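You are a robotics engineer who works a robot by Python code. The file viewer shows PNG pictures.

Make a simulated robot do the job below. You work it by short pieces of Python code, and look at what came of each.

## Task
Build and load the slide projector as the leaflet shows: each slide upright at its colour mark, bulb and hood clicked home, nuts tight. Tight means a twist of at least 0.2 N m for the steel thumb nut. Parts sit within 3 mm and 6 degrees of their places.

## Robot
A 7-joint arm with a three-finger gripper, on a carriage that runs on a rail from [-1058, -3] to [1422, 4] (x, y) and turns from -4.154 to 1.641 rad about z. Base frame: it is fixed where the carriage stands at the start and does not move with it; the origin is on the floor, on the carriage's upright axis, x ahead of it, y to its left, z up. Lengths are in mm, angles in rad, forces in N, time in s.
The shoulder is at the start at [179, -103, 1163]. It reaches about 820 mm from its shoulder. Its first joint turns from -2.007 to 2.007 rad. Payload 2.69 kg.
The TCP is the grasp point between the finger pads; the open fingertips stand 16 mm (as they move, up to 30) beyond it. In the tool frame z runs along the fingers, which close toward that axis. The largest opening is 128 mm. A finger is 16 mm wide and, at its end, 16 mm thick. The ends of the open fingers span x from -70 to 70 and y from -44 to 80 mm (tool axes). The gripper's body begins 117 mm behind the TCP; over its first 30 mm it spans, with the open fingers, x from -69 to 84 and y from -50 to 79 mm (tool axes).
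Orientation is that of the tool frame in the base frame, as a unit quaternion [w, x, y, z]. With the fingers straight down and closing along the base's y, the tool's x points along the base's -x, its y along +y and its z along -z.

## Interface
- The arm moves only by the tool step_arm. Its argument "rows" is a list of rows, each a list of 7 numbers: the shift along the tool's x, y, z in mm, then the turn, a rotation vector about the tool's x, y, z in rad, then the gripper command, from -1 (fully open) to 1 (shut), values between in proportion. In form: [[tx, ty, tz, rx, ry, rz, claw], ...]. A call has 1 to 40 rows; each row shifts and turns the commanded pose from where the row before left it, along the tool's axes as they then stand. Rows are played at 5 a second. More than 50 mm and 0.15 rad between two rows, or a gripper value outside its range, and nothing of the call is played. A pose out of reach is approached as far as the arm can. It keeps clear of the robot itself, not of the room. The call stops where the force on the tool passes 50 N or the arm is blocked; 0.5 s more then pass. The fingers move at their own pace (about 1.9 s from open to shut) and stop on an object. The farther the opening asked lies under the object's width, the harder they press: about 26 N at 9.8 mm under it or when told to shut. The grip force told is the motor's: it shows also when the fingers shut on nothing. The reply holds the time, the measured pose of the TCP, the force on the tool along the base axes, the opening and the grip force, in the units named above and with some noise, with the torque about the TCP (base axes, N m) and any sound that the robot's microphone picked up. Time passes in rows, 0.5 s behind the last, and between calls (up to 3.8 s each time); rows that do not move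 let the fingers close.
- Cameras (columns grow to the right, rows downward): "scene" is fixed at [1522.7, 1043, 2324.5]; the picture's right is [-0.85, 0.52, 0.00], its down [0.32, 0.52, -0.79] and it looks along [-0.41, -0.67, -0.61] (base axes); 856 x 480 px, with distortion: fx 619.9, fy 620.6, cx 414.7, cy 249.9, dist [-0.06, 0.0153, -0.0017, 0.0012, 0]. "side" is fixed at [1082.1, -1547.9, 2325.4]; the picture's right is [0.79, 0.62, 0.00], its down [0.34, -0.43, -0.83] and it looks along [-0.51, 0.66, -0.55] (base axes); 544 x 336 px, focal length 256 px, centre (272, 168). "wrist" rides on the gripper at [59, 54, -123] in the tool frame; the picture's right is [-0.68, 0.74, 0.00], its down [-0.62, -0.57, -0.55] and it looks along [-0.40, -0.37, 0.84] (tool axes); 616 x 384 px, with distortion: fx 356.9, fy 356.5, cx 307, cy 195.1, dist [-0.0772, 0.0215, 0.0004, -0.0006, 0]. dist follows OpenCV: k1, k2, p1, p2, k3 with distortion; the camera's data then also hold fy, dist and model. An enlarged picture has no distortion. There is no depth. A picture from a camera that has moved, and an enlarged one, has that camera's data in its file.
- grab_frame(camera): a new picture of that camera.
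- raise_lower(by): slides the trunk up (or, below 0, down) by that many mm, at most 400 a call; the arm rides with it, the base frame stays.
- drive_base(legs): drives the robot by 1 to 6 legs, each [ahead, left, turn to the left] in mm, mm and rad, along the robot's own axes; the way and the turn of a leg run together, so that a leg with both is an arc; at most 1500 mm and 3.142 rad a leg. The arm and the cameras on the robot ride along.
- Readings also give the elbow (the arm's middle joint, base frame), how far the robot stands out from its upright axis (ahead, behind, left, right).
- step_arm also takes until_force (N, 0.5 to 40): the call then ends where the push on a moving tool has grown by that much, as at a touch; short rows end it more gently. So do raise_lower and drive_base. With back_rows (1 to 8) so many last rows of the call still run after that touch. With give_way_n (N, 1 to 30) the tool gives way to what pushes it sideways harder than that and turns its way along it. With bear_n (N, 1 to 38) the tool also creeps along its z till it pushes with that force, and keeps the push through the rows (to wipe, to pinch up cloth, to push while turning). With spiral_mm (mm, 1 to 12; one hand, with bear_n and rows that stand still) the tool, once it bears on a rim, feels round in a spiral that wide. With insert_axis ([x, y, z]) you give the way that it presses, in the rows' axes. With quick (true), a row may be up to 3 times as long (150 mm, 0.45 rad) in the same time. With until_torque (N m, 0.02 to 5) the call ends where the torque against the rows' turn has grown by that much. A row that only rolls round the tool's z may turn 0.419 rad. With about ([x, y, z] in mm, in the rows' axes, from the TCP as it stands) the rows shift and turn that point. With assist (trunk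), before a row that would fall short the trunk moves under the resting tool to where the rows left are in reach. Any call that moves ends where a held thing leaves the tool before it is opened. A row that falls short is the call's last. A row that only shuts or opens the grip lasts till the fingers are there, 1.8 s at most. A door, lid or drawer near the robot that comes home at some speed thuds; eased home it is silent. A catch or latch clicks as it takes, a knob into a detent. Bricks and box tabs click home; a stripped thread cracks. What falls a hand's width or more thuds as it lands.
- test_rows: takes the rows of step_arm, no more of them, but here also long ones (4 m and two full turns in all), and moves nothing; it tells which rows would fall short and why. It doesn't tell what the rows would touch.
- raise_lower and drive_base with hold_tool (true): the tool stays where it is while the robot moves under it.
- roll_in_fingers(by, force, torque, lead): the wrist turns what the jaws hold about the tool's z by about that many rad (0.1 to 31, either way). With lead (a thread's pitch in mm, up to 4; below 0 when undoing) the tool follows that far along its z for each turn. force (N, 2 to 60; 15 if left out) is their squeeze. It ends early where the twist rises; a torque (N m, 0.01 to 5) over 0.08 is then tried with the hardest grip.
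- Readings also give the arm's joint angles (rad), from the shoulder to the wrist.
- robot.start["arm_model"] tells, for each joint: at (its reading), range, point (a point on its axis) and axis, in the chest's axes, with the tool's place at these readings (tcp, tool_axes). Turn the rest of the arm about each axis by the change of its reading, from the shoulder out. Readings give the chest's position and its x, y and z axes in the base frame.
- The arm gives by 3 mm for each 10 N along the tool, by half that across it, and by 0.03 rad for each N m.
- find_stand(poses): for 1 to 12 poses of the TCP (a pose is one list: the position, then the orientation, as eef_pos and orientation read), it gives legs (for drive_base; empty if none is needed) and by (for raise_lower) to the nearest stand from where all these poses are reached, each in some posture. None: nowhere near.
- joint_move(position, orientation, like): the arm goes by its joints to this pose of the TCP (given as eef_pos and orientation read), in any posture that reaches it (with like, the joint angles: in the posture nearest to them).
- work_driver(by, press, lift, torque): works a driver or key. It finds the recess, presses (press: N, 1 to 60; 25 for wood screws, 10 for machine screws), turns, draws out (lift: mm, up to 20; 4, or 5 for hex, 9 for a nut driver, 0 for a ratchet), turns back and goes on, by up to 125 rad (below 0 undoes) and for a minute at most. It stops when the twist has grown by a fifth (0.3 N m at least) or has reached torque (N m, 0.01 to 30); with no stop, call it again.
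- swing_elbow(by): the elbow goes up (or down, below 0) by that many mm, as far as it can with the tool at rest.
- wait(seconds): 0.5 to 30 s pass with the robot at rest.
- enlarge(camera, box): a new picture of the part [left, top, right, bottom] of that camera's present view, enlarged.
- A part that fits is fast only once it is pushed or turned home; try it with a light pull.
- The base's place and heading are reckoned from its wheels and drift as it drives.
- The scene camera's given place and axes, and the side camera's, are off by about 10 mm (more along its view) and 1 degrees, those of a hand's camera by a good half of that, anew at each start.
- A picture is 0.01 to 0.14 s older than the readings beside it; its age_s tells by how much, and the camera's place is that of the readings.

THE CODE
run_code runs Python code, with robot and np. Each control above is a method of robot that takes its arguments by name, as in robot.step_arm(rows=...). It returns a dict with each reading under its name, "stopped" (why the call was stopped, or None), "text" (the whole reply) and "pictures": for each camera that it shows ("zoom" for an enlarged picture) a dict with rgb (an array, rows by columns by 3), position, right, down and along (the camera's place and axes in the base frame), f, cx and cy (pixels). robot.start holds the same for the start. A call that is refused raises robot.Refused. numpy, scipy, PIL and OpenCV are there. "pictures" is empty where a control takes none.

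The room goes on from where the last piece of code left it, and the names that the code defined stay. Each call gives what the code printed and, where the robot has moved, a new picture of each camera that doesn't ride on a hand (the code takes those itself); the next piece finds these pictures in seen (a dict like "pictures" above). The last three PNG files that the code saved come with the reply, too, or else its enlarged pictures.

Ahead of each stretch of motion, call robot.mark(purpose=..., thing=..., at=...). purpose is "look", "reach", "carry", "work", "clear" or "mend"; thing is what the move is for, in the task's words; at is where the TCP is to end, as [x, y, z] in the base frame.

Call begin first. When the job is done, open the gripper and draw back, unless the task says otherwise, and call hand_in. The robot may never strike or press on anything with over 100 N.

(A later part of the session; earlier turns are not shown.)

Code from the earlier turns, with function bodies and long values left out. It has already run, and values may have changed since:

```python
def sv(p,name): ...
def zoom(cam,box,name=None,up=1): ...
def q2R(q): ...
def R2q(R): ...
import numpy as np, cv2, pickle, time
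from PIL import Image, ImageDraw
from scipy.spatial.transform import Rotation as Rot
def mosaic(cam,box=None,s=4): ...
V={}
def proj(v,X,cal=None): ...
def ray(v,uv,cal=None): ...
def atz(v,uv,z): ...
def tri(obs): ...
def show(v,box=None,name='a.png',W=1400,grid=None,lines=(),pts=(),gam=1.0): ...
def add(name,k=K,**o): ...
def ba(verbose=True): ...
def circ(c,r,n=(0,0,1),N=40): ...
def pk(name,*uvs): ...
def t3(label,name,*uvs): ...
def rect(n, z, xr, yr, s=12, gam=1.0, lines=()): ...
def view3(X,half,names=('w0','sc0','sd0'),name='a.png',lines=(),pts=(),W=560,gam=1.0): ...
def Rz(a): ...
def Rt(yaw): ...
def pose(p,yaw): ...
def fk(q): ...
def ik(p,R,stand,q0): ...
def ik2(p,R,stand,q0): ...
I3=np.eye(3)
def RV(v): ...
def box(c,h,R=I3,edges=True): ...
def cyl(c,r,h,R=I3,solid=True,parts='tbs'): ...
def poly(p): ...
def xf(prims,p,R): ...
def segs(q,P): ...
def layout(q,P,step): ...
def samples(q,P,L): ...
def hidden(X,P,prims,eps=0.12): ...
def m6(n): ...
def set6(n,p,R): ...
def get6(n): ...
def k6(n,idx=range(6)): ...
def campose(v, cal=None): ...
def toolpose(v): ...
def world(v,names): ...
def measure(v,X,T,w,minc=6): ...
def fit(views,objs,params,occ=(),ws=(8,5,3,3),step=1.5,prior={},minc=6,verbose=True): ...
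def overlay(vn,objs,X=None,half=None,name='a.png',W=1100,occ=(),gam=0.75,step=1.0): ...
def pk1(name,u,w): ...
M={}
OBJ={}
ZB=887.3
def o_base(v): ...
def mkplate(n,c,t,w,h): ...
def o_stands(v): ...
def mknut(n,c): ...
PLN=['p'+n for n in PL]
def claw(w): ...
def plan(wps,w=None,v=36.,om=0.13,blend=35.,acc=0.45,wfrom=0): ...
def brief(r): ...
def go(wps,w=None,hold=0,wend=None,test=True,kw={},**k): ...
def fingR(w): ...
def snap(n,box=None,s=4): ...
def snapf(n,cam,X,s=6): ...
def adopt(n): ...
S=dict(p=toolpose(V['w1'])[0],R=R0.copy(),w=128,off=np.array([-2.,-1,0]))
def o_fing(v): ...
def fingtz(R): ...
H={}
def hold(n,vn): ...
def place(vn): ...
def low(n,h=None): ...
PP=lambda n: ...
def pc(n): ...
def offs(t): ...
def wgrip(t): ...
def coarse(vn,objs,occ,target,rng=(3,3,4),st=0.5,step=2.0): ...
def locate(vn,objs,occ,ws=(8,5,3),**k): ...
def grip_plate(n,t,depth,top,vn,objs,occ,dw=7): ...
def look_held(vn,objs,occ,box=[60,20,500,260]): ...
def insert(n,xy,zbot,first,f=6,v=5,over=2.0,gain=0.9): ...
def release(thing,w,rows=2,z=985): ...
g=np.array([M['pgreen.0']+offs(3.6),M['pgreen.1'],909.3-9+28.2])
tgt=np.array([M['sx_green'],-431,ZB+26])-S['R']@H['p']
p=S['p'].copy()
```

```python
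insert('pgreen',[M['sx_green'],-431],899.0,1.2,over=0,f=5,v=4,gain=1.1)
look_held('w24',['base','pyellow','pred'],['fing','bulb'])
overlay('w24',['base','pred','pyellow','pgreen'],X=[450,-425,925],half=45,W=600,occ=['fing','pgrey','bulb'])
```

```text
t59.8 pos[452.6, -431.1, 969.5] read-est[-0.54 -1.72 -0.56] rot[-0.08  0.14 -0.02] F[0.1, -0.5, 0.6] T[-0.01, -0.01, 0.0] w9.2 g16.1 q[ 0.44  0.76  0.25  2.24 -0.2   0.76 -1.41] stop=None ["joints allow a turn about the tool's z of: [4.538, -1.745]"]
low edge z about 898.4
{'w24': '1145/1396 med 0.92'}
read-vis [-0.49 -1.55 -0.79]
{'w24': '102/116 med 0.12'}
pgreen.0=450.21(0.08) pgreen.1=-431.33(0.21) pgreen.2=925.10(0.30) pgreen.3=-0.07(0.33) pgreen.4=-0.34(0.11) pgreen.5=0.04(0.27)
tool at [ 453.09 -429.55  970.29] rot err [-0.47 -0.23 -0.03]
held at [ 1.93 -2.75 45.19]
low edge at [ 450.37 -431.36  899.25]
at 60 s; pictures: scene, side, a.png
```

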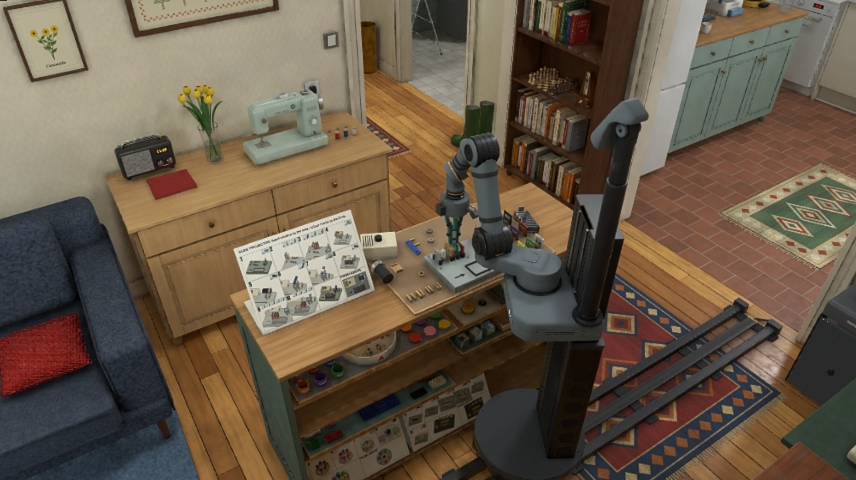

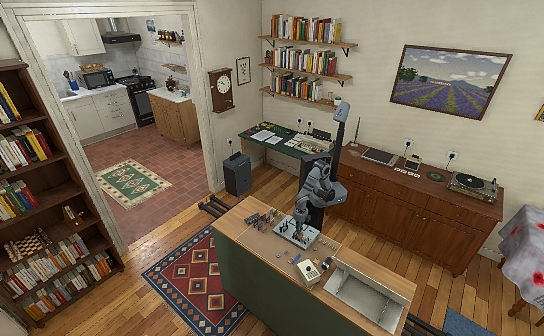

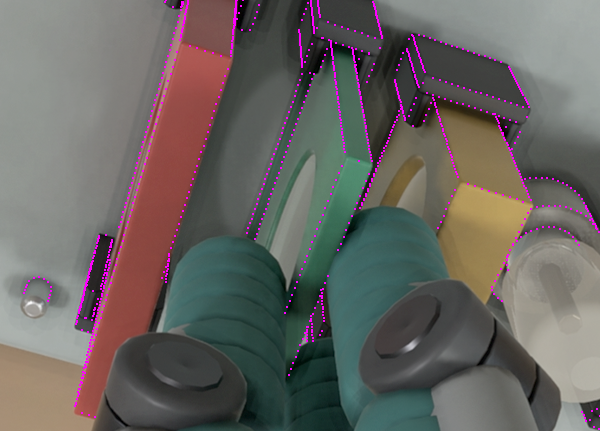

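```python
release('green plate',18,z=1000)
snap('w25',[0,20,560,330]);locate('w25',['base','pyellow','pred','pgrey'],['fing','bulb','pgreen'],verbose='short');adopt('w25')
set6('pgreen',np.array([450.3,-431,913.3]),I3);print(coarse('w25',['pgreen'],['fing','base','pred','pyellow'],'pgreen',rng=(1,1,12)))
for n in PLN: fit(['w25'],[n],k6(n),occ=['fing','base']+PLN,ws=(6,4,3),prior={n+'.0':1,n+'.1':.7,n+'.2':1,n+'.3':.01,n+'.4':.02,n+'.5':.02})
M.update(hl=131.2,hw=90.2,hh=58.5,kr=14.,kh=16.,winz=30.,winr=18.)
set6('hood',np.array([658.3,-629.3,857.3]),Rz(-25.4))
RY=RV([0,np.pi/2,0])
def o_hood(v):
    h=M['hh'];return xf([box([0,0,h/2],[M['hl']/2,M['hw']/2,h/2]),cyl([0,0,h],M['kr'],M['kh']),cyl([-M['hl']/2,0,M['winz']],M['winr'],0.1,RY,solid=False,parts='b')],*get6('hood'))
OBJ['hood']=o_hood
fit(['w0','w1','w2','w8','sc0','sd0'],['hood'],k6('hood')+['hl','hw','hh','kr','kh','winz','winr'],occ=['fing'],ws=(12,8,5,3))
overlay('w25',['base','pred','pyellow','pgreen','pgrey'],X=[470,-425,925],half=65,W=700,occ=['fing','bulb'])
Image.fromarray(np.hstack([np.array(overlay(n,['hood'],X=[658,-629,890],half=100,W=560,name=None,occ=['fing'],step=3).resize((560,403))) for n in('w0','w1','sd0')])).save('b.png')
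```

```text
t60.5 pos[452.5, -431.2, 969.5] read-est[-0.59 -1.65 -0.79] rot[-0.08  0.14 -0.02] F[-0.2, -0.3, 0.6] T[-0.01, -0.04, 0.0] w17.7 g0.1 q[ 0.44  0.76  0.25  2.24 -0.2   0.76 -1.41] stop=None ['mean force: [0.19, 0.08, -0.21]', "joints allow a turn about the tool's z of: [4.538, -1.745]"]
{'w25': '1248/1560 med 0.96'}
read-vis [-0.88 -1.38 -0.7 ]
tool at [ 453.38 -429.82  970.2 ] rot err [-0.39  0.06 -0.08]
(array([ 1. , -1. , -3.5]), np.float64(7.674643738149643))
{'w25': '93/104 med 0.30'}
pgreen.0=451.26(0.24) pgreen.1=-431.86(0.40) pgreen.2=909.93(0.89) pgreen.3=-0.05(0.51) pgreen.4=0.05(0.43) pgreen.5=0.02(0.19)
{'w25': '98/117 med 0.58'}
pgrey.0=522.27(0.42) pgrey.1=-431.13(0.30) pgrey.2=912.82(0.50) pgrey.3=0.08(0.38) pgrey.4=0.50(0.59) pgrey.5=0.23(0.32)
{'w25': '122/123 med 0.33'}
pred.0=429.01(0.05) pred.1=-430.68(0.33) pred.2=913.01(0.85) pred.3=0.24(0.47) pred.4=0.07(0.10) pred.5=-0.15(0.12)
{'w25': '63/79 med 0.44'}
pyellow.0=471.98(0.23) pyellow.1=-431.30(0.29) pyellow.2=913.80(0.82) pyellow.3=-0.26(0.30) pyellow.4=-0.13(0.26) pyellow.5=-0.08(0.36)
{'w0': '360/368 med 0.16', 'w1': '278/301 med 0.23', 'w2': '34/63 med 0.85', 'w8': '119/146 med 0.61', 'sc0': '557/659 med 0.18', 'sd0': '640/657 med 0.12'}
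hood.0=657.76(0.07) hood.1=-630.49(0.10) hood.2=858.04(0.12) hood.3=-0.22(0.08) hood.4=-0.15(0.07) hood.5=-25.19(0.07) hl=132.04(0.13) hw=91.99(0.11) hh=59.32(0.13) kr=13.69(0.08) kh=15.64(0.17) winz=30.66(0.18) winr=17.36(0.11)
at 61 s; pictures: scene, side, a.png, b.png
```

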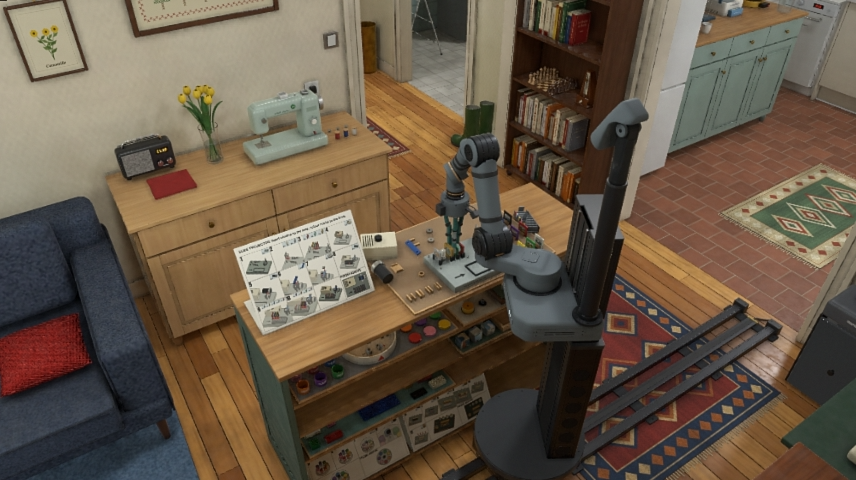

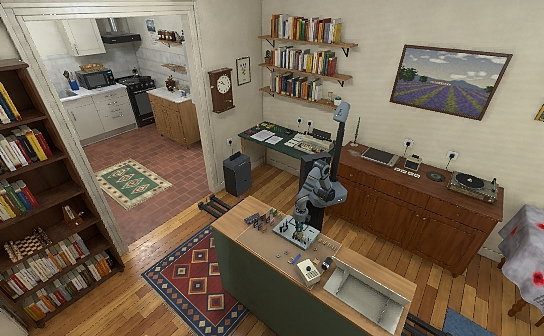

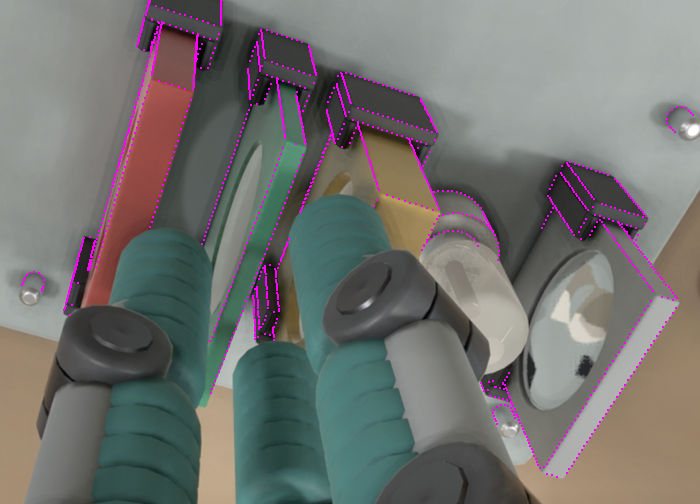

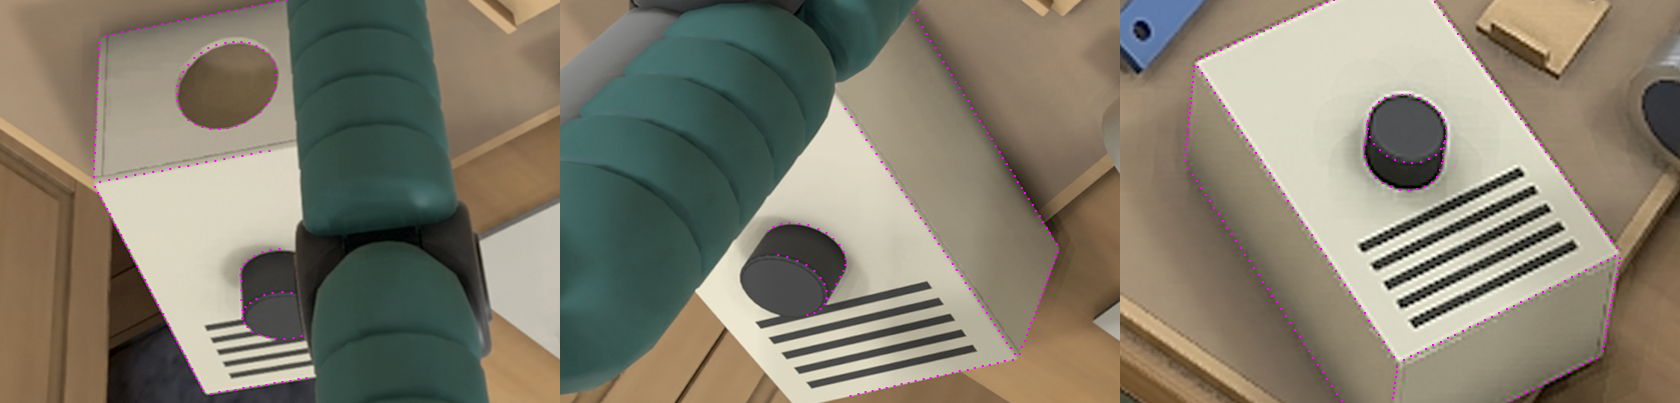

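```python
M['hood.2']=857.5;M['hh']=59.8
g=np.array([657.8,-630.5,948.6])
robot.mark(purpose='reach',thing='hood',at=list(g))
p=S['p'].copy()
go([([p[0],p[1],1000],None),([g[0],g[1],1005],-55.2),(g+[0,0,28],None)],w=48,wfrom=18,v=38,blend=[18,22])
snap('w26',[0,0,616,330])
snapf('sd_3','side',[500,-431,920]);snapf('sc_3','scene',[500,-431,920])
set6('pgreen',np.array([450.3,-431,913.3]),I3)
for n in PLN: fit(['sd_3','sc_3'],[n],k6(n),occ=['base','bulb']+PLN,ws=(6,4,3),prior={n+'.3':.01,n+'.4':.02,n+'.5':.02})
view3([475,-431,915],65,names=('sc_3','sd_3'),name='b.png',W=600)
overlay('w26',['hood','base','ring'],W=1000,occ=['fing'],step=2)
```

```text
t63.2 pos[657.9, -631.3, 974.2] read-est[ 0.1 -0.8 -2.4] rot[-0.15 -0.05 -0.08] F[-0.1, -0.3, -0.7] T[0.02, 0.03, 0.03] w47.6 g0.1 q[ 0.48  0.21  0.99  0.81 -0.48  1.6  -0.74] stop=None ["joints allow a turn about the tool's z of: [4.014, -2.269]"]
{'sd_3': '127/142 med 0.12', 'sc_3': '119/125 med 0.16'}
pgreen.0=450.52(0.33) pgreen.1=-430.74(0.43) pgreen.2=913.14(0.50) pgreen.3=0.05(0.50) pgreen.4=-0.31(0.82) pgreen.5=0.01(0.43)
{'sd_3': '79/138 med 0.24', 'sc_3': '119/136 med 0.10'}
pgrey.0=522.55(0.45) pgrey.1=-430.26(0.65) pgrey.2=914.19(0.65) pgrey.3=0.01(0.51) pgrey.4=0.25(0.67) pgrey.5=0.01(0.53)
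{'sd_3': '149/157 med 0.11', 'sc_3': '126/140 med 0.10'}
pred.0=428.88(0.29) pred.1=-430.86(0.37) pred.2=913.09(0.40) pred.3=0.17(0.46) pred.4=-0.04(0.66) pred.5=-0.13(0.37)
{'sd_3': '154/155 med 0.10', 'sc_3': '144/147 med 0.15'}
pyellow.0=471.97(0.23) pyellow.1=-431.53(0.35) pyellow.2=913.24(0.34) pyellow.3=-0.25(0.46) pyellow.4=-0.21(0.49) pyellow.5=0.05(0.45)
at 63 s; pictures: scene, side, b.png, a.png
```

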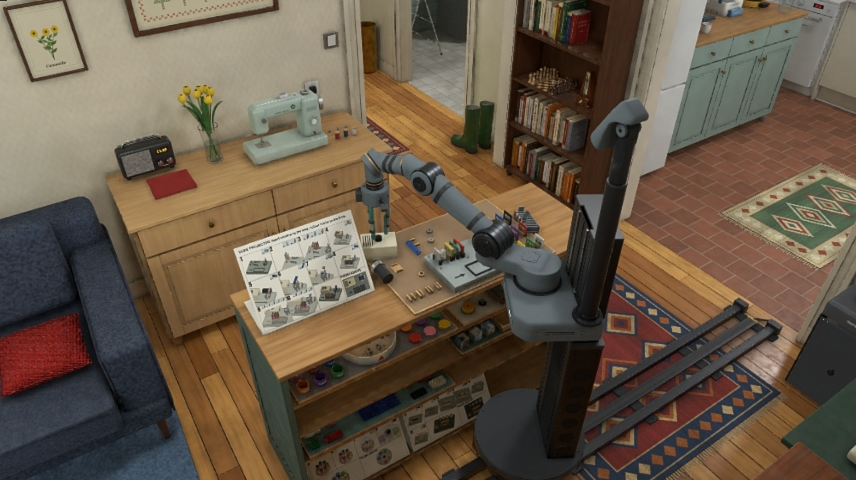

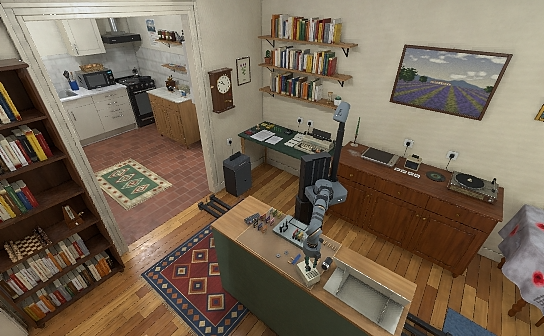

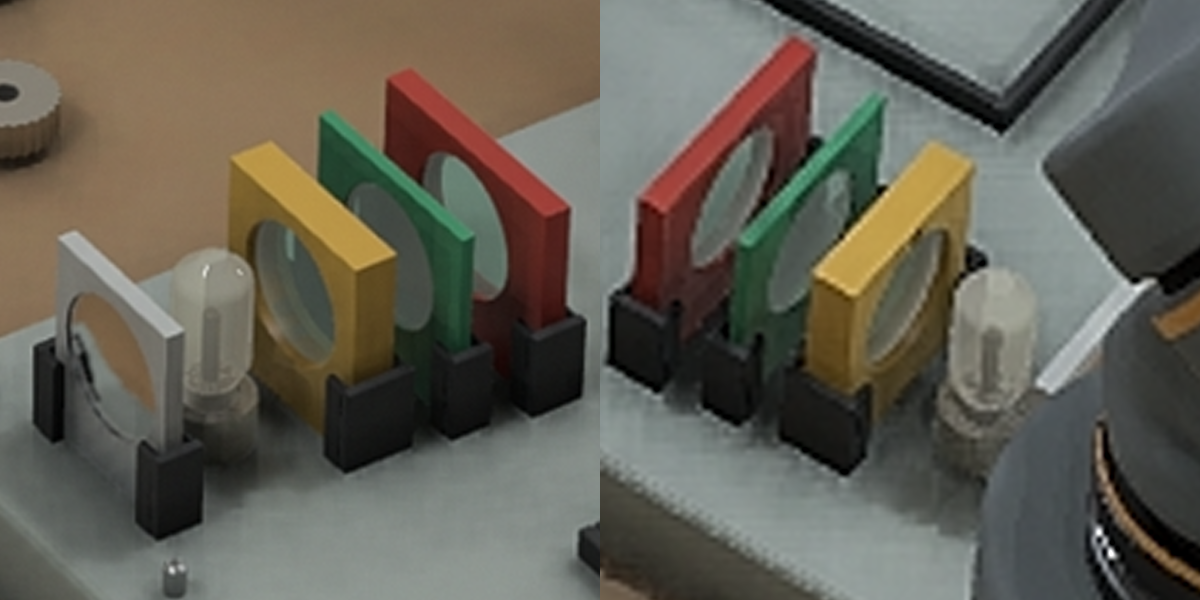

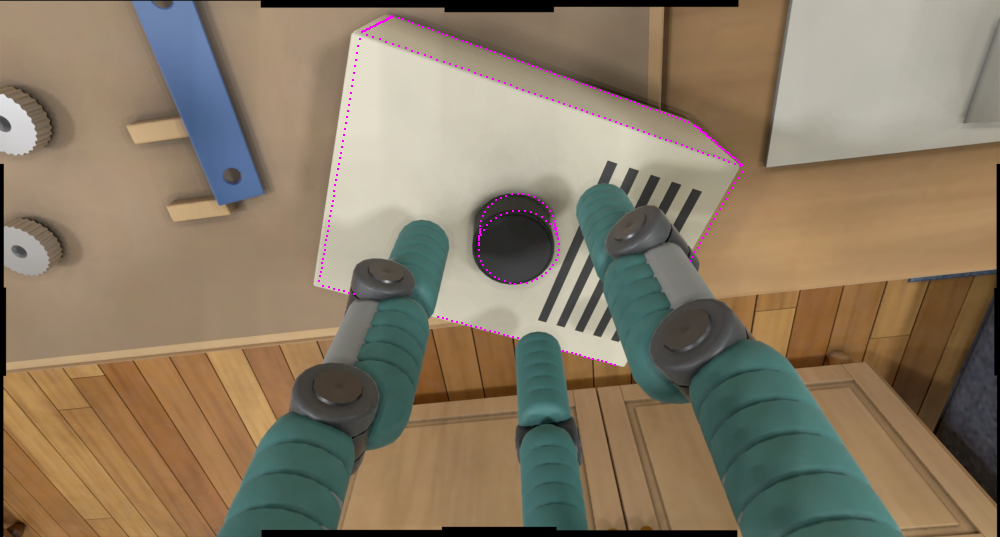

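```python
locate('w26',['hood','nutA','nutB'],['fing'])
fit(['w26','w0','w1','sc0','sd0'],['hood','nutA','nutB'],k6('hood')+k6('w26')+['hl','hw','hh','kr','kh'],occ=['fing'],ws=(5,3))
adopt('w26')
q,Q=get6('hood');g=q+Q@[0,0,M['hh']+1.8]+[0,0,29.6];print(g)
go([(g+[0,0,15],None),(g,None)],v=14,blend=5,hold=4,wend=14,test=False)
snap('w27',[0,0,616,300]);locate('w27',['nutA','nutB'],['fing','hood'])
HP={'hood.0':2,'hood.1':2,'hood.2':.5,'hood.3':.01,'hood.4':.01,'hood.5':.02}
fit(['w27'],['hood'],k6('hood'),occ=['fing'],ws=(14,8,5,3),prior=HP)
adopt('w27');hold('hood','w27')
overlay('w27',['hood','nutA','nutB','fing'],W=800,step=2)
```

```text
{'w26': '563/575 med 0.36'}
w26.0=1.89(0.04) w26.1=-0.31(0.07) w26.2=-1.20(0.06) w26.3=-0.67(0.04) w26.4=-0.06(0.02) w26.5=-0.23(0.02)
read-vis [-1.79 -0.49 -1.2 ]
{'w26': '570/577 med 0.36', 'w0': '514/520 med 0.21', 'w1': '326/350 med 0.21', 'sc0': '710/812 med 0.20', 'sd0': '793/812 med 0.11'}
hood.0=657.75(0.06) hood.1=-630.46(0.09) hood.2=857.97(0.13) hood.3=-0.20(0.07) hood.4=-0.13(0.05) hood.5=-25.20(0.04) w26.0=1.88(0.08) w26.1=-0.28(0.14) w26.2=-1.16(0.14) w26.3=-0.71(0.08) w26.4=-0.07(0.04) w26.5=-0.24(0.03) hl=131.99(0.09) hw=91.94(0.08) hh=59.44(0.13) kr=13.88(0.04) kh=15.50(0.13)
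tool at [ 659.68 -630.78  975.44] rot err [-0.71 -0.07 -0.24]
[ 657.66 -630.23  948.82]
t65.8 pos[654.2, -630.3, 950.4] read-est[-3.46 -0.07  1.58] rot[-0.31 -0.1  -0.08] F[0.3, 1.0, 0.9] T[0.01, -0.04, 0.04] w27.5 g25.3 q[ 0.45  0.25  1.    0.89 -0.43  1.48 -0.71] stop=None ['mean force: [0.57, 0.65, -0.02]', "joints allow a turn about the tool's z of: [4.014, -2.269]"]
{'w27': '20/23 med 0.44'}
w27.0=-1.52(1.94) w27.1=0.01(0.95) w27.2=2.09(1.87) w27.3=-0.52(0.17) w27.4=-0.22(0.17) w27.5=-0.13(0.17)
read-vis [-1.94 -0.08 -0.51]
{'w27': '424/432 med 0.26'}
hood.0=656.53(0.05) hood.1=-630.80(0.04) hood.2=858.22(0.06) hood.3=0.07(0.05) hood.4=-0.17(0.07) hood.5=-24.83(0.03)
tool at [ 656.14 -630.22  950.91] rot err [-0.52 -0.22 -0.13]
held at [ 0.19  0.17 92.69]
at 66 s; pictures: scene, side, a.png
```

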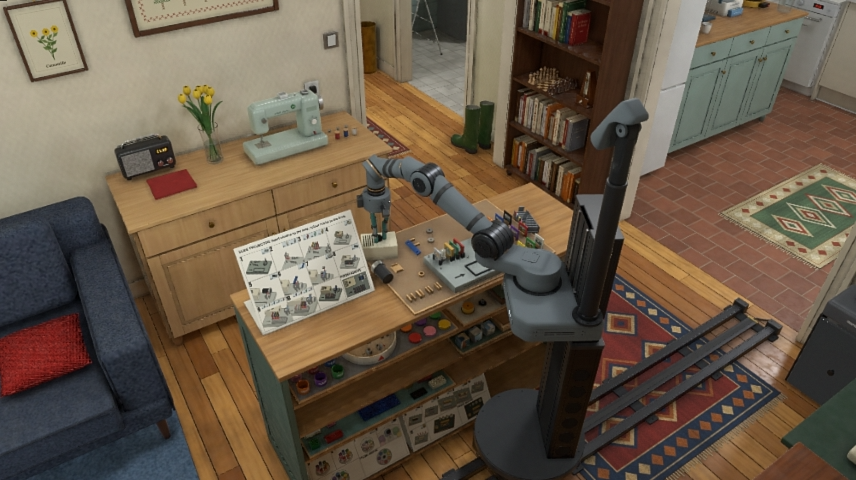

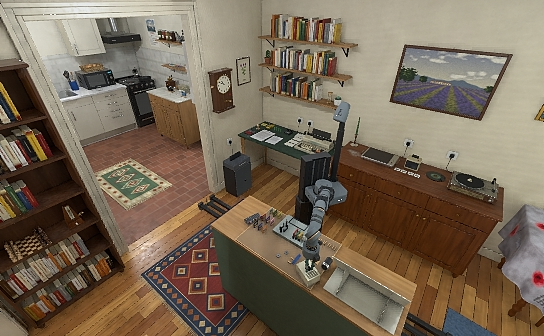

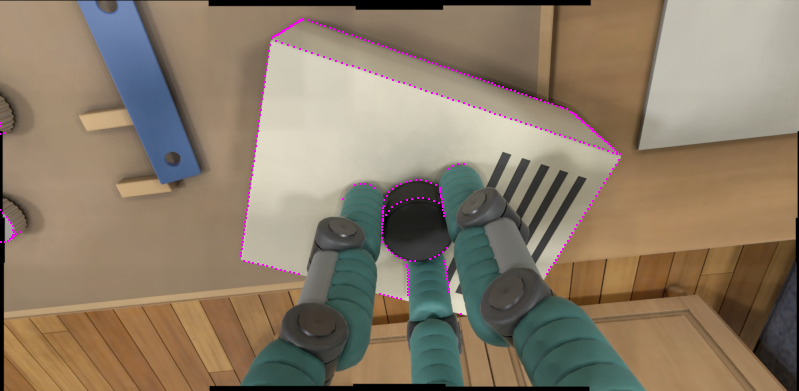

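```python
HC=np.array([474.3,-431,ZB])
tgt=HC+[0,0.3,92.7]
robot.mark(purpose='carry',thing='hood',at=list(tgt))
p=S['p'].copy()
go([(p+[0,0,38],-55.2),([600,-567,1048],None),([tgt[0],tgt[1],1048],-30.4),(tgt+[0,0,12],None)],v=[24,32,32,14],blend=[25,35,8])
snap('w28',[0,0,616,300]);locate('w28',['base'],['fing','hood'])
fit(['w28'],['hood'],k6('hood'),occ=['fing'],ws=(14,8,5,3),prior=HP)
adopt('w28');hold('hood','w28')
overlay('w28',['hood','base'],W=1000,step=2,occ=['fing'])
```

```text
t69.3 pos[474.8, -431.3, 990.1] read-est[ 0.5 -0.6 -1.9] rot[-0.11  0.03  0.27] F[-1.0, -0.2, -2.4] T[0.01, 0.0, -0.02] w27.5 g26.1 q[ 0.43  0.69  0.19  2.21 -0.23  0.85 -1.36] stop=None ["joints allow a turn about the tool's z of: [4.538, -1.92]"]
{'w28': '377/555 med 0.79'}
w28.0=0.06(0.17) w28.1=0.83(0.20) w28.2=-2.21(0.34) w28.3=-0.37(0.08) w28.4=-0.04(0.08) w28.5=0.14(0.07)
read-vis [ 0.44 -1.43  0.31]
{'w28': '399/432 med 0.13'}
hood.0=474.22(0.06) hood.1=-430.11(0.03) hood.2=897.17(0.06) hood.3=0.12(0.03) hood.4=0.35(0.08) hood.5=0.20(0.03)
tool at [ 474.36 -429.87  989.79] rot err [-0.37 -0.04  0.14]
held at [ 0.35  0.2  92.62]
at 69 s; pictures: scene, side, a.png
```

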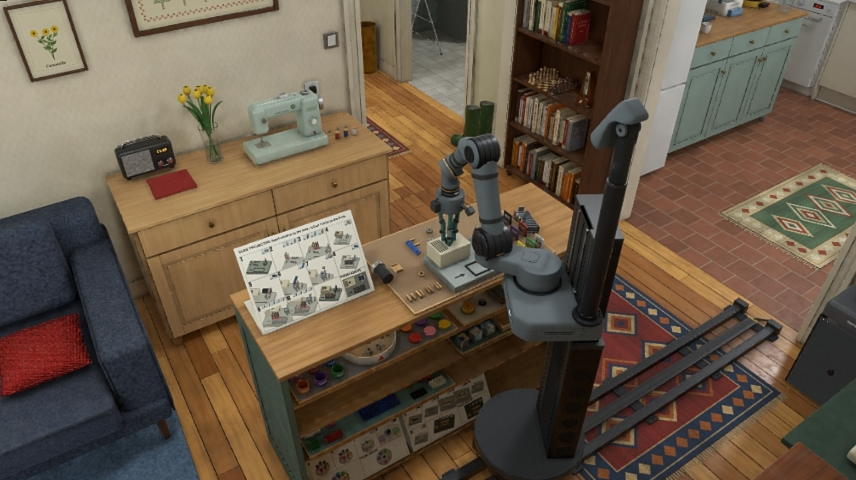

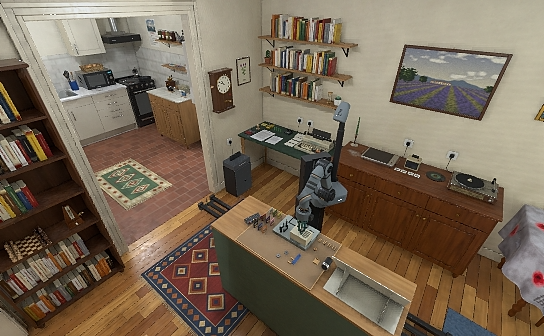

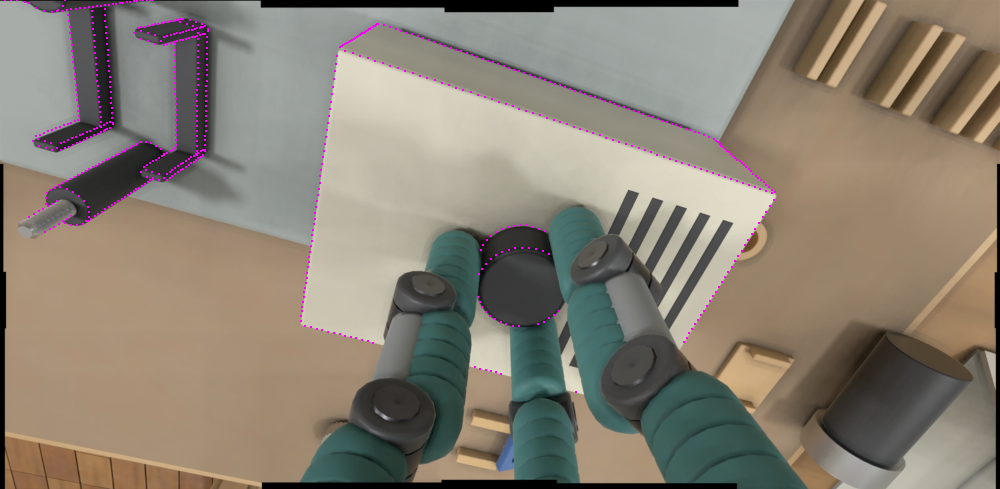

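```python
snapf('sd_4','side',[450,-431,900]);snapf('sc_4','scene',[480,-411,900])
V['sd_4']['link']='w28';V['sc_4']['link']='w28'
sv6=m6('hood').copy()
fit(['sd_4','sc_4'],['hood'],k6('hood'),occ=['fing'],ws=(6,4,3),prior=HP)
fit(['sd_4','sc_4','w28'],['hood','base','ring'],k6('hood')+k6('w28'),occ=['fing'],ws=(6,4,3),prior=HP)
Image.fromarray(np.hstack([np.array(overlay(n,['hood','base'],X=[470,-431,910],half=110,W=800,name=None,occ=['fing'],step=3).resize((800,576))) for n in('sc_4','sd_4')])).save('b.png')
```

```text
{'sd_4': '560/569 med 0.10', 'sc_4': '546/560 med 0.10'}
hood.0=474.55(0.13) hood.1=-430.11(0.19) hood.2=897.62(0.11) hood.3=-0.00(0.14) hood.4=0.21(0.12) hood.5=0.20(0.11)
{'sd_4': '1691/1791 med 0.14', 'sc_4': '1245/2196 med 0.22', 'w28': '805/1022 med 0.31'}
hood.0=474.48(0.08) hood.1=-430.06(0.06) hood.2=897.64(0.07) hood.3=0.07(0.06) hood.4=0.27(0.07) hood.5=0.18(0.03) w28.0=0.24(0.10) w28.1=0.97(0.10) w28.2=-1.72(0.07) w28.3=-0.41(0.06) w28.4=-0.07(0.03) w28.5=0.11(0.02)
at 69 s; pictures: b.png
```

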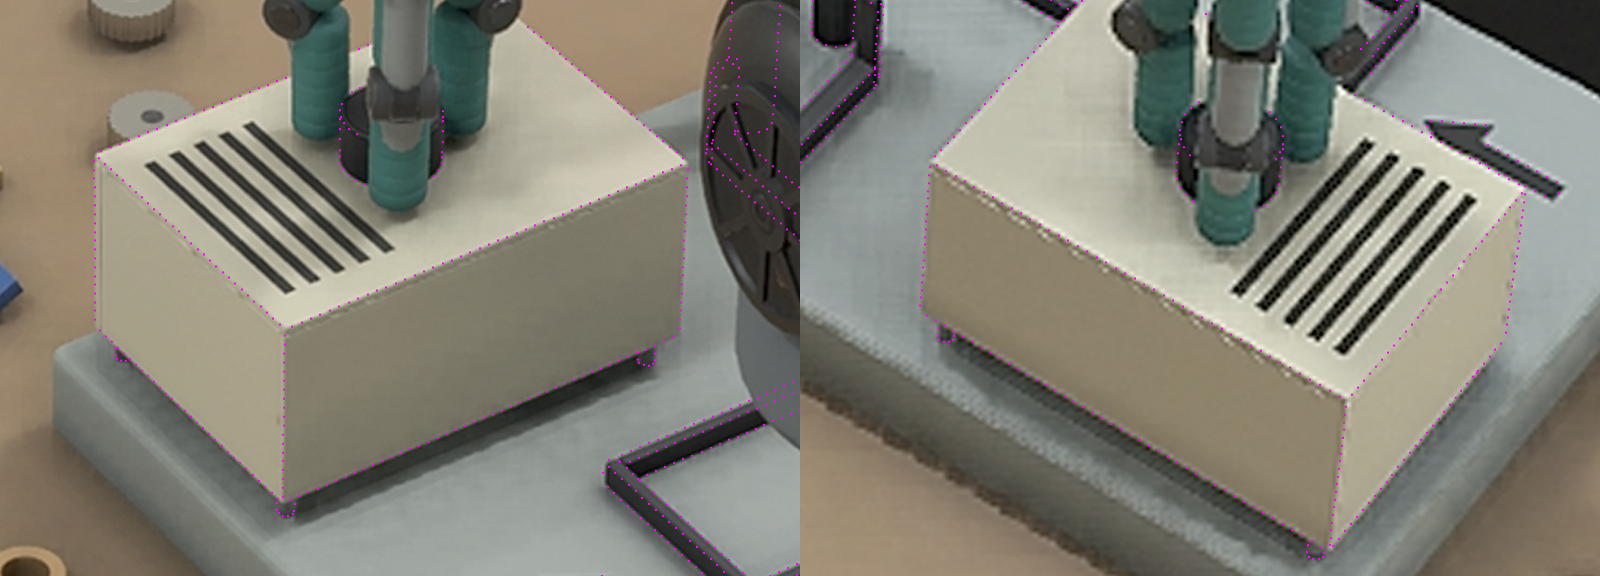

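```python
S['p']=toolpose(V['w28'])[0];p=S['p'].copy()
robot.mark(purpose='work',thing='hood',at=list(p+[-0.2,-0.9,-10.3]))
go([(p+[-0.2,-0.9,-1.2],-30.55),(p+[-0.2,-0.9,-15],None)],v=[2,3],blend=0.6,test=False,kw=dict(until_force=10))
snapf('sd_5','side',[450,-431,900]);snapf('sc_5','scene',[480,-411,900])
M['hood.2']=S['p'][2]-92.6
print(coarse('sd_5',['hood'],[],'hood',rng=(1,1,4)))
fit(['sd_5','sc_5'],['hood'],k6('hood'),ws=(6,4,3),prior=HP)
Image.fromarray(np.hstack([np.array(overlay(n,['hood'],X=[470,-431,910],half=100,W=600,name=None,step=4).resize((600,432))) for n in('sc_5','sd_5')])).save('b.png')
```

```text
t71.4 pos[472.6, -431.3, 981.1] read-est[-1.  -1.5  0. ] rot[-0.14 -0.08  0.42] F[-2.9, 1.3, 0.0] T[-0.03, -0.03, 0.06] w27.5 g26.3 q[ 0.43  0.7   0.22  2.23 -0.21  0.8  -1.35] stop=stopped in row 7: the force on the tool changed by as much as was asked; the commanded pose now lies on the row's line, as far along as the tool got ["joints allow a turn about the tool's z of: [4.538, -1.92]", 'heard: snap', "stopped in row 7: the force on the tool changed by as much as was asked; the commanded pose now lies on the row's line, as far along as the tool got"]
(array([-1.,  1., -2.]), np.float64(8.864343702753215))
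{'sd_5': '615/659 med 0.14', 'sc_5': '579/659 med 0.14'}
hood.0=474.18(0.13) hood.1=-430.98(0.20) hood.2=887.57(0.12) hood.3=-0.17(0.14) hood.4=-0.03(0.12) hood.5=0.11(0.11)
at 71 s; pictures: scene, side, b.png
```

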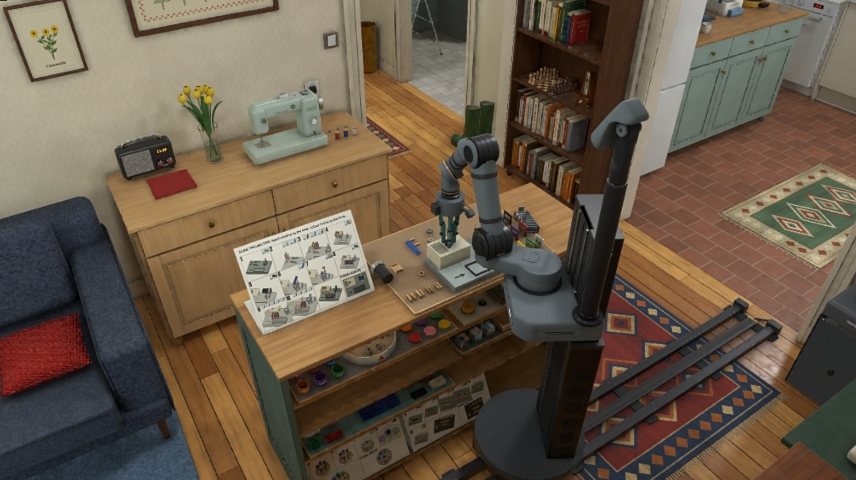

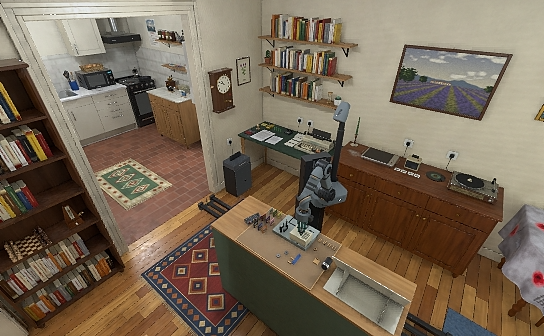

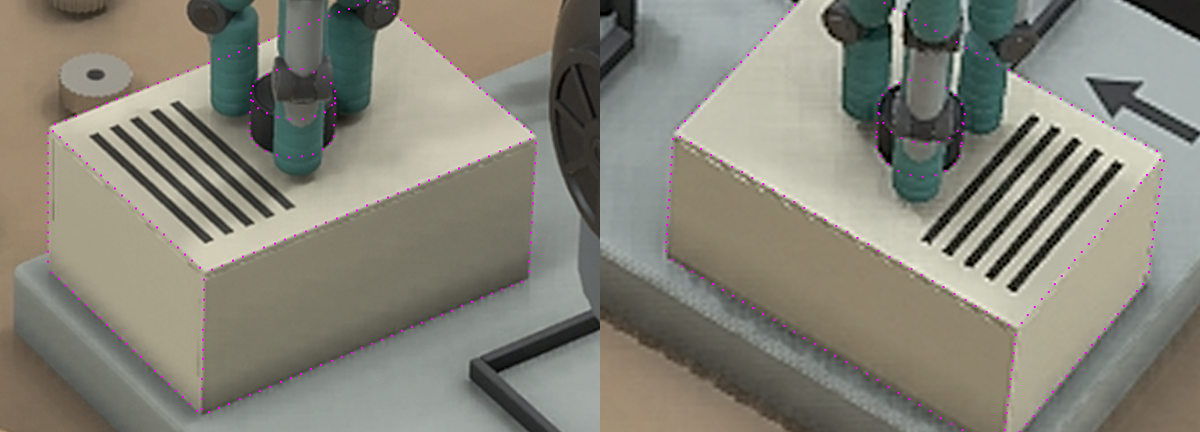

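```python
M.update(lr=22.,lR=26.,ll=60.,lk=14.)
# lens frame: origin at the rear face's centre, z along the axis toward the ring
def Rax(a):
    a=np.array(a,float);a/=np.linalg.norm(a);x=np.cross([0,0,1],a);x/=np.linalg.norm(x);return np.c_[x,np.cross(a,x),a]
M.update({'lens.0':721.6,'lens.1':-453.1,'lens.2':879.5,'lens_yawang':np.radians(-90),'lens_pitchang':0.065})
def lens_pose():
    a,b=M['lens_yawang'],M['lens_pitchang'];return m6('lens')[:3],Rax([np.cos(a)*np.cos(b),np.sin(a)*np.cos(b),np.sin(b)])
OBJ['lens']=lambda v: xf([cyl([0,0,0],M['lr'],M['ll']),cyl([0,0,M['ll']],M['lR'],M['lk'])],*lens_pose())
LK=k6('lens',range(3))+['lens_yawang','lens_pitchang']
fit(['w0','w1','w28','sc0','sd0'],['lens'],LK+['lr','lR','ll','lk'],occ=['fing'],ws=(16,10,6,4,3))
Image.fromarray(np.hstack([np.array(overlay(n,['lens'],X=[722,-490,880],half=65,W=560,name=None,occ=['fing'],step=2).resize((560,403))) for n in('w0','w1','sd0')])).save('b.png')
V['sc_l']=mosaic('scene',[290,255,432,335],6);V['sc_l']['name']='sc_l'
A=np.array([776.8,-451.4,850.8]);B=np.array([775.4,-600.1,1111.7]);up=(B-A)/np.linalg.norm(B-A)
def leaf(n,s=7,u=(0,130),w=(0,110)):
    uu=u[1]-(np.arange(int((u[1]-u[0])*s))+.5)/s;ww=w[1]-(np.arange(int((w[1]-w[0])*s))+.5)/s
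    G=A+uu[None,:,None]*np.array([1.,0,0])+ww[:,None,None]*up;uv=(proj(V[n],G)-0.5).astype(np.float32)
    return cv2.remap(V[n]['img'],uv[...,0],uv[...,1],cv2.INTER_CUBIC)
Image.fromarray(np.hstack([leaf('w1'),leaf('sc_l')])).save('a.png')
```

```text
{'w0': '343/379 med 0.71', 'w1': '267/377 med 0.51', 'w28': '245/353 med 0.90', 'sc0': '289/382 med 0.66', 'sd0': '227/309 med 0.64'}
lens.0=721.81(0.11) lens.1=-454.44(0.07) lens.2=877.43(0.11) lens_yawang=-89.01(0.12) lens_pitchang=4.21(0.11) lr=23.06(0.05) lR=27.05(0.08) ll=61.55(0.09) lk=17.70(0.12)
at 71 s; pictures: b.png, a.png
```

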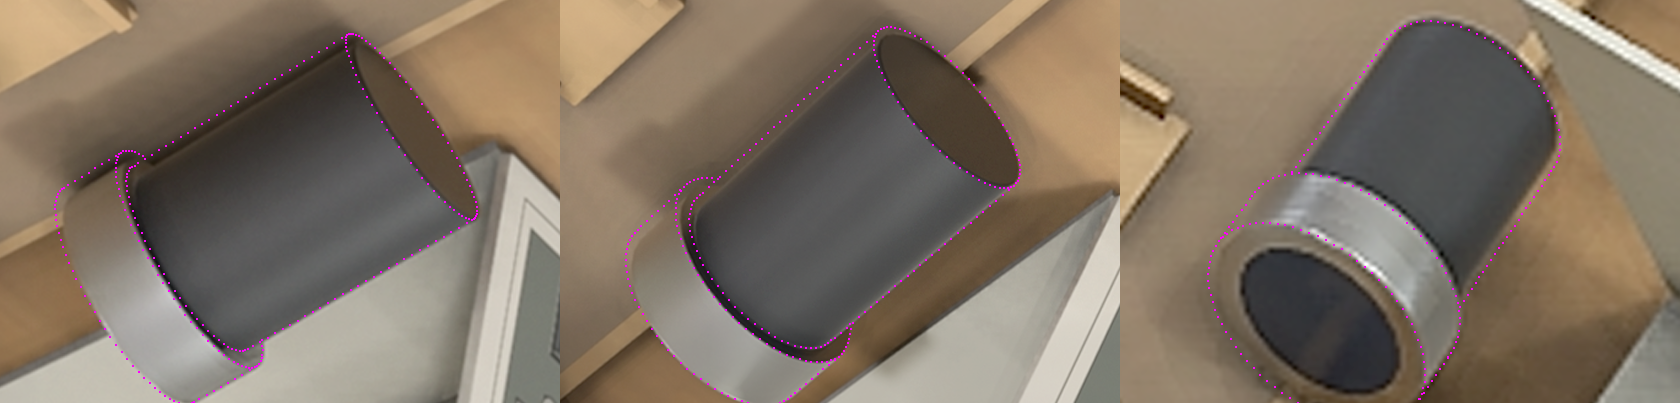

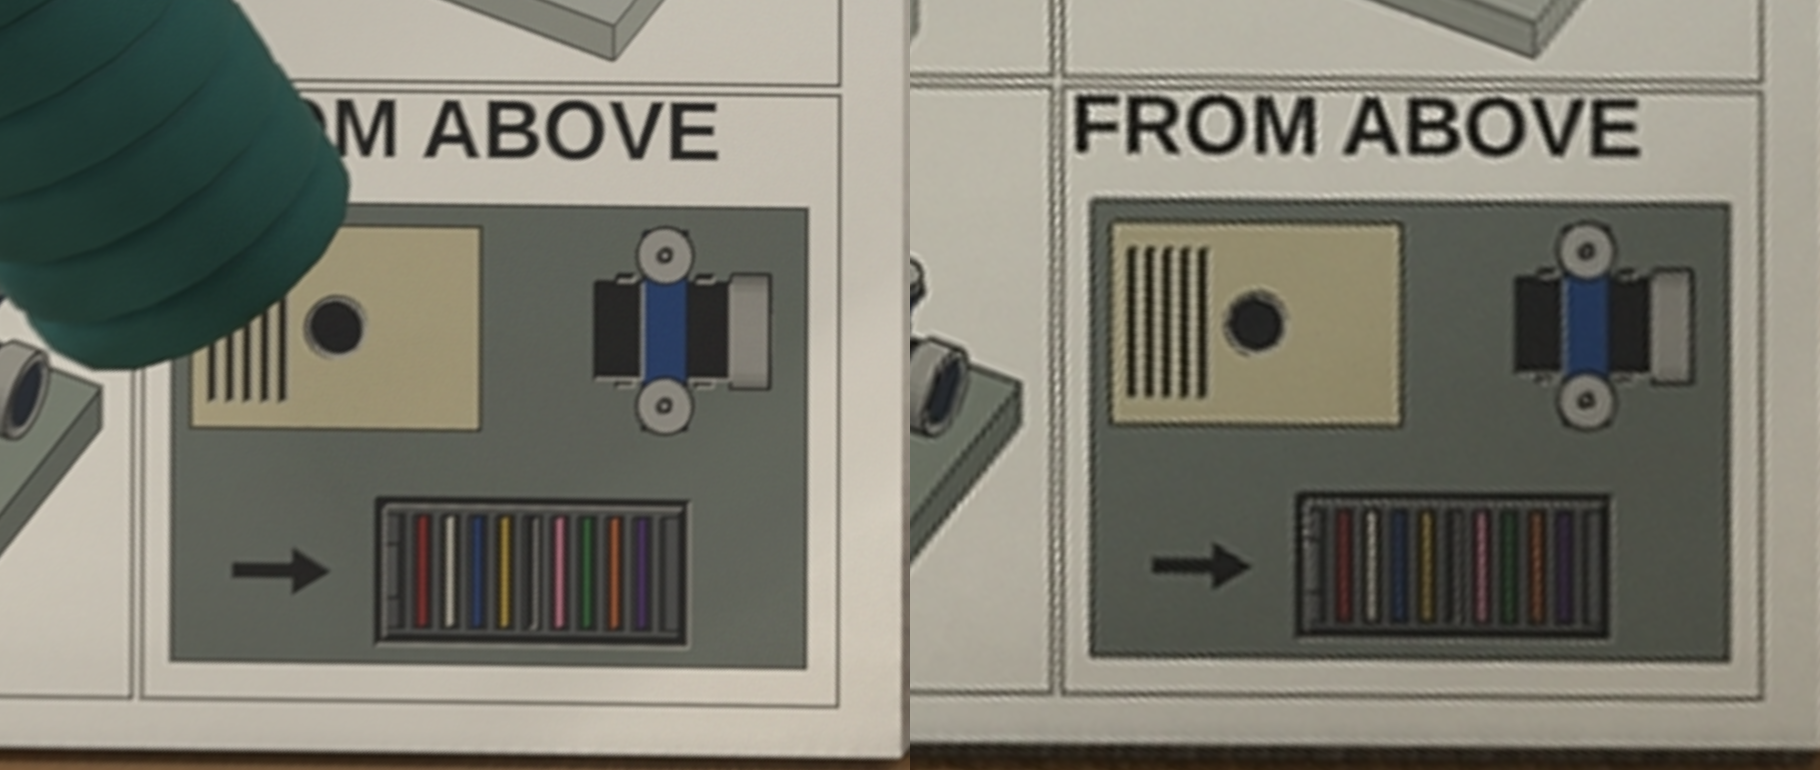

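```python
snapf('sd_6','side',[722,-490,880]);snapf('sc_6','scene',[722,-490,880])
M.update(lr=22.,lR=26.,ll=62.,lk=18.);M.update({'lens.0':722.3,'lens.1':-453.6,'lens.2':879.3,'lens_yawang':np.radians(-89.),'lens_pitchang':0.064})
fit(['w0','w1','sc0','sd0'],['lens'],LK,occ=['fing'],ws=(5,4,3),minc=9)
fit(['w0','w1','sc0','sd0'],['lens'],LK+['lr','lR','ll','lk'],occ=['fing'],ws=(4,3,3),minc=9)
ims=[np.array(overlay(n,['lens'],X=[722,-490,880],half=70,W=560,name=None,occ=['fing'],step=3).resize((560,403))) for n in('w0','w1','w28','sc0','sc_6','sd_6')]
Image.fromarray(np.vstack([np.hstack(ims[:3]),np.hstack(ims[3:])])).save('b.png')
```

```text
{'w0': '330/368 med 0.55', 'w1': '296/365 med 0.63', 'sc0': '321/370 med 0.22', 'sd0': '249/299 med 0.24'}
lens.0=721.73(0.10) lens.1=-453.65(0.07) lens.2=879.18(0.12) lens_yawang=-88.42(0.11) lens_pitchang=3.55(0.13)
{'w0': '332/368 med 0.47', 'w1': '296/365 med 0.36', 'sc0': '321/370 med 0.15', 'sd0': '248/299 med 0.26'}
lens.0=721.72(0.09) lens.1=-453.88(0.09) lens.2=879.15(0.14) lens_yawang=-88.43(0.11) lens_pitchang=3.76(0.15) lr=22.00(0.06) lR=25.91(0.08) ll=61.72(0.11) lk=17.76(0.13)
at 71 s; pictures: b.png
```

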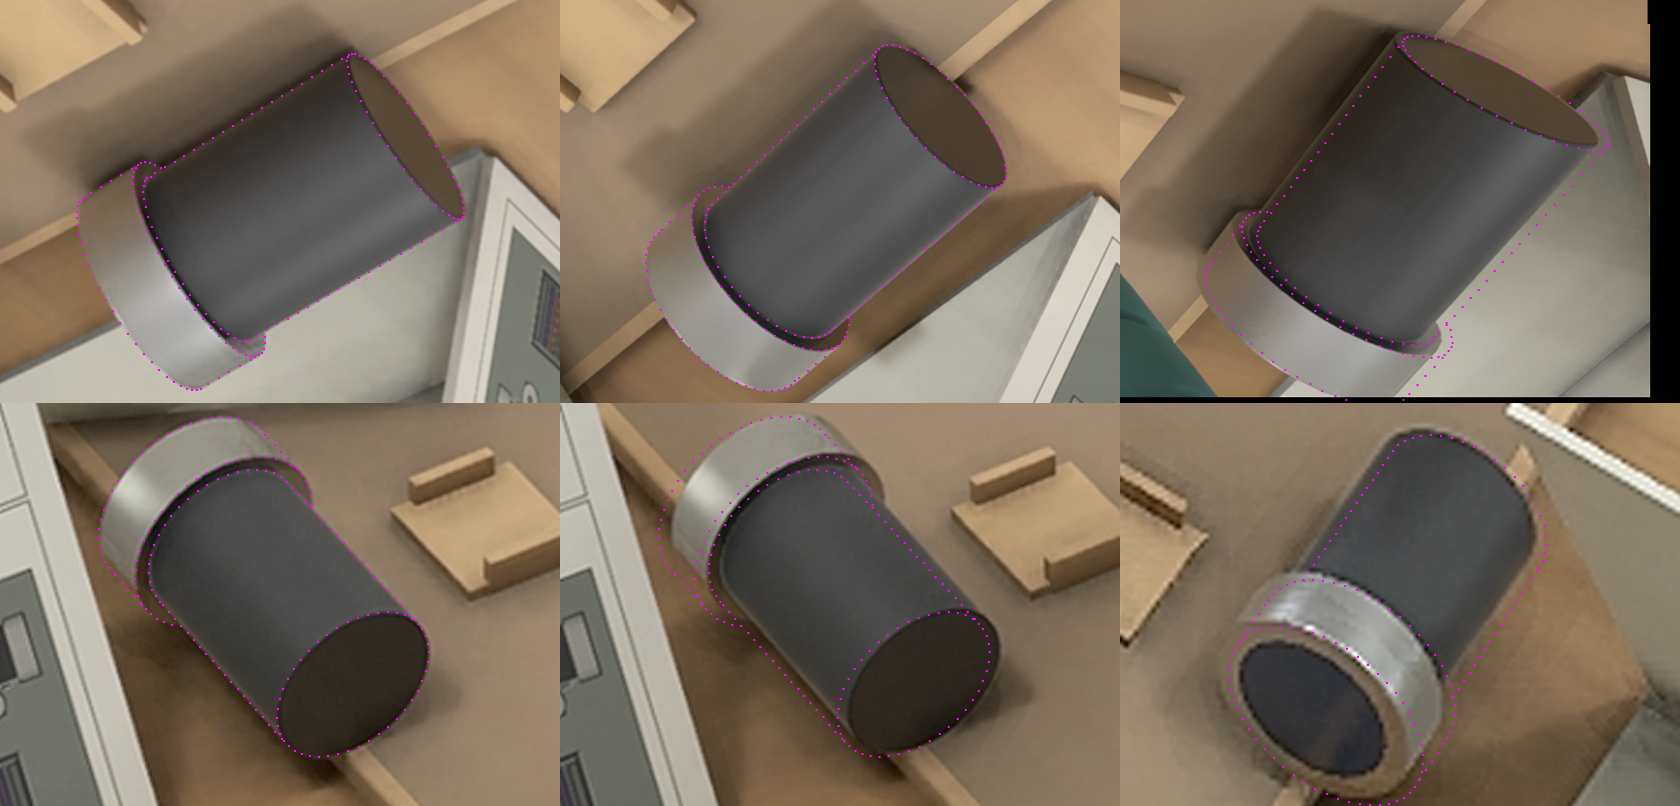

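```python
M.update(lr=22.,lR=26.,ll=62.,lk=17.8)
M['lens.0']-=3;fit(['sc_6','sd_6'],['lens'],LK,ws=(5,4,3),minc=9)
def lens_grasp():
    q,Q=lens_pose();a=Q[:,2];c=q+a*39.9;yaw=np.degrees(M['lens_yawang'])+60
    R=Rot.from_rotvec(-Q[:,0]*M['lens_pitchang']).as_matrix()@Rt(yaw)
    side=-Q[:,0] if Q[0,0]>0 else Q[:,0]
    return c+side*27.65-R[:,2]*(25.1-8),R
g,Rg=lens_grasp();print(g,Rg[:,2],lens_pose()[1][:,2],Rg[:,2]@lens_pose()[1][:,2])
S['p']=get6('hood')[0]+[0.2,0.3,92.6]
release('hood',42,z=1010)
robot.mark(purpose='reach',thing='lens',at=list(g))
p=S['p'].copy()
go([([p[0],p[1],1016],None),([g[0]-10,g[1]+5,1010],None),(g-Rg[:,2]*48,Rg)],w=112,wfrom=20,v=36,blend=[16,45])
snap('w29',[0,0,616,330])
overlay('w29',['lens','ring','base'],W=1000,occ=['fing'],step=2)
```

```text
{'sc_6': '323/371 med 0.25', 'sd_6': '261/299 med 0.25'}
lens.0=719.01(0.21) lens.1=-453.65(0.21) lens.2=879.27(0.30) lens_yawang=-89.14(0.23) lens_pitchang=3.52(0.30)
[ 691.95 -492.84  898.78] [ 0.   -0.06 -1.  ] [ 0.02 -1.    0.06] 1.2581196194387574e-17
t72.1 pos[473.4, -431.9, 980.7] read-est[-0.98 -1.22  0.53] rot[-0.14 -0.08  0.42] F[0.6, -0.5, 0.2] T[-0.01, 0.0, 0.0] w41.9 g0.0 q[ 0.43  0.7   0.22  2.23 -0.21  0.8  -1.35] stop=None ['mean force: [-0.68, 0.15, -0.21]', "joints allow a turn about the tool's z of: [4.538, -1.92]"]
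t74.6 pos[691.7, -490.8, 945.0] read-est[-0.21 -0.91 -1.69] rot[-0.15  0.06  0.17] F[-0.3, 0.0, 0.1] T[-0.04, -0.04, 0.0] w112.4 g0.0 q[ 0.14  0.45  0.58  1.77 -0.26  0.84 -0.83] stop=None ["joints allow a turn about the tool's z of: [4.014, -2.269]"]
at 75 s; pictures: scene, side, a.png
```

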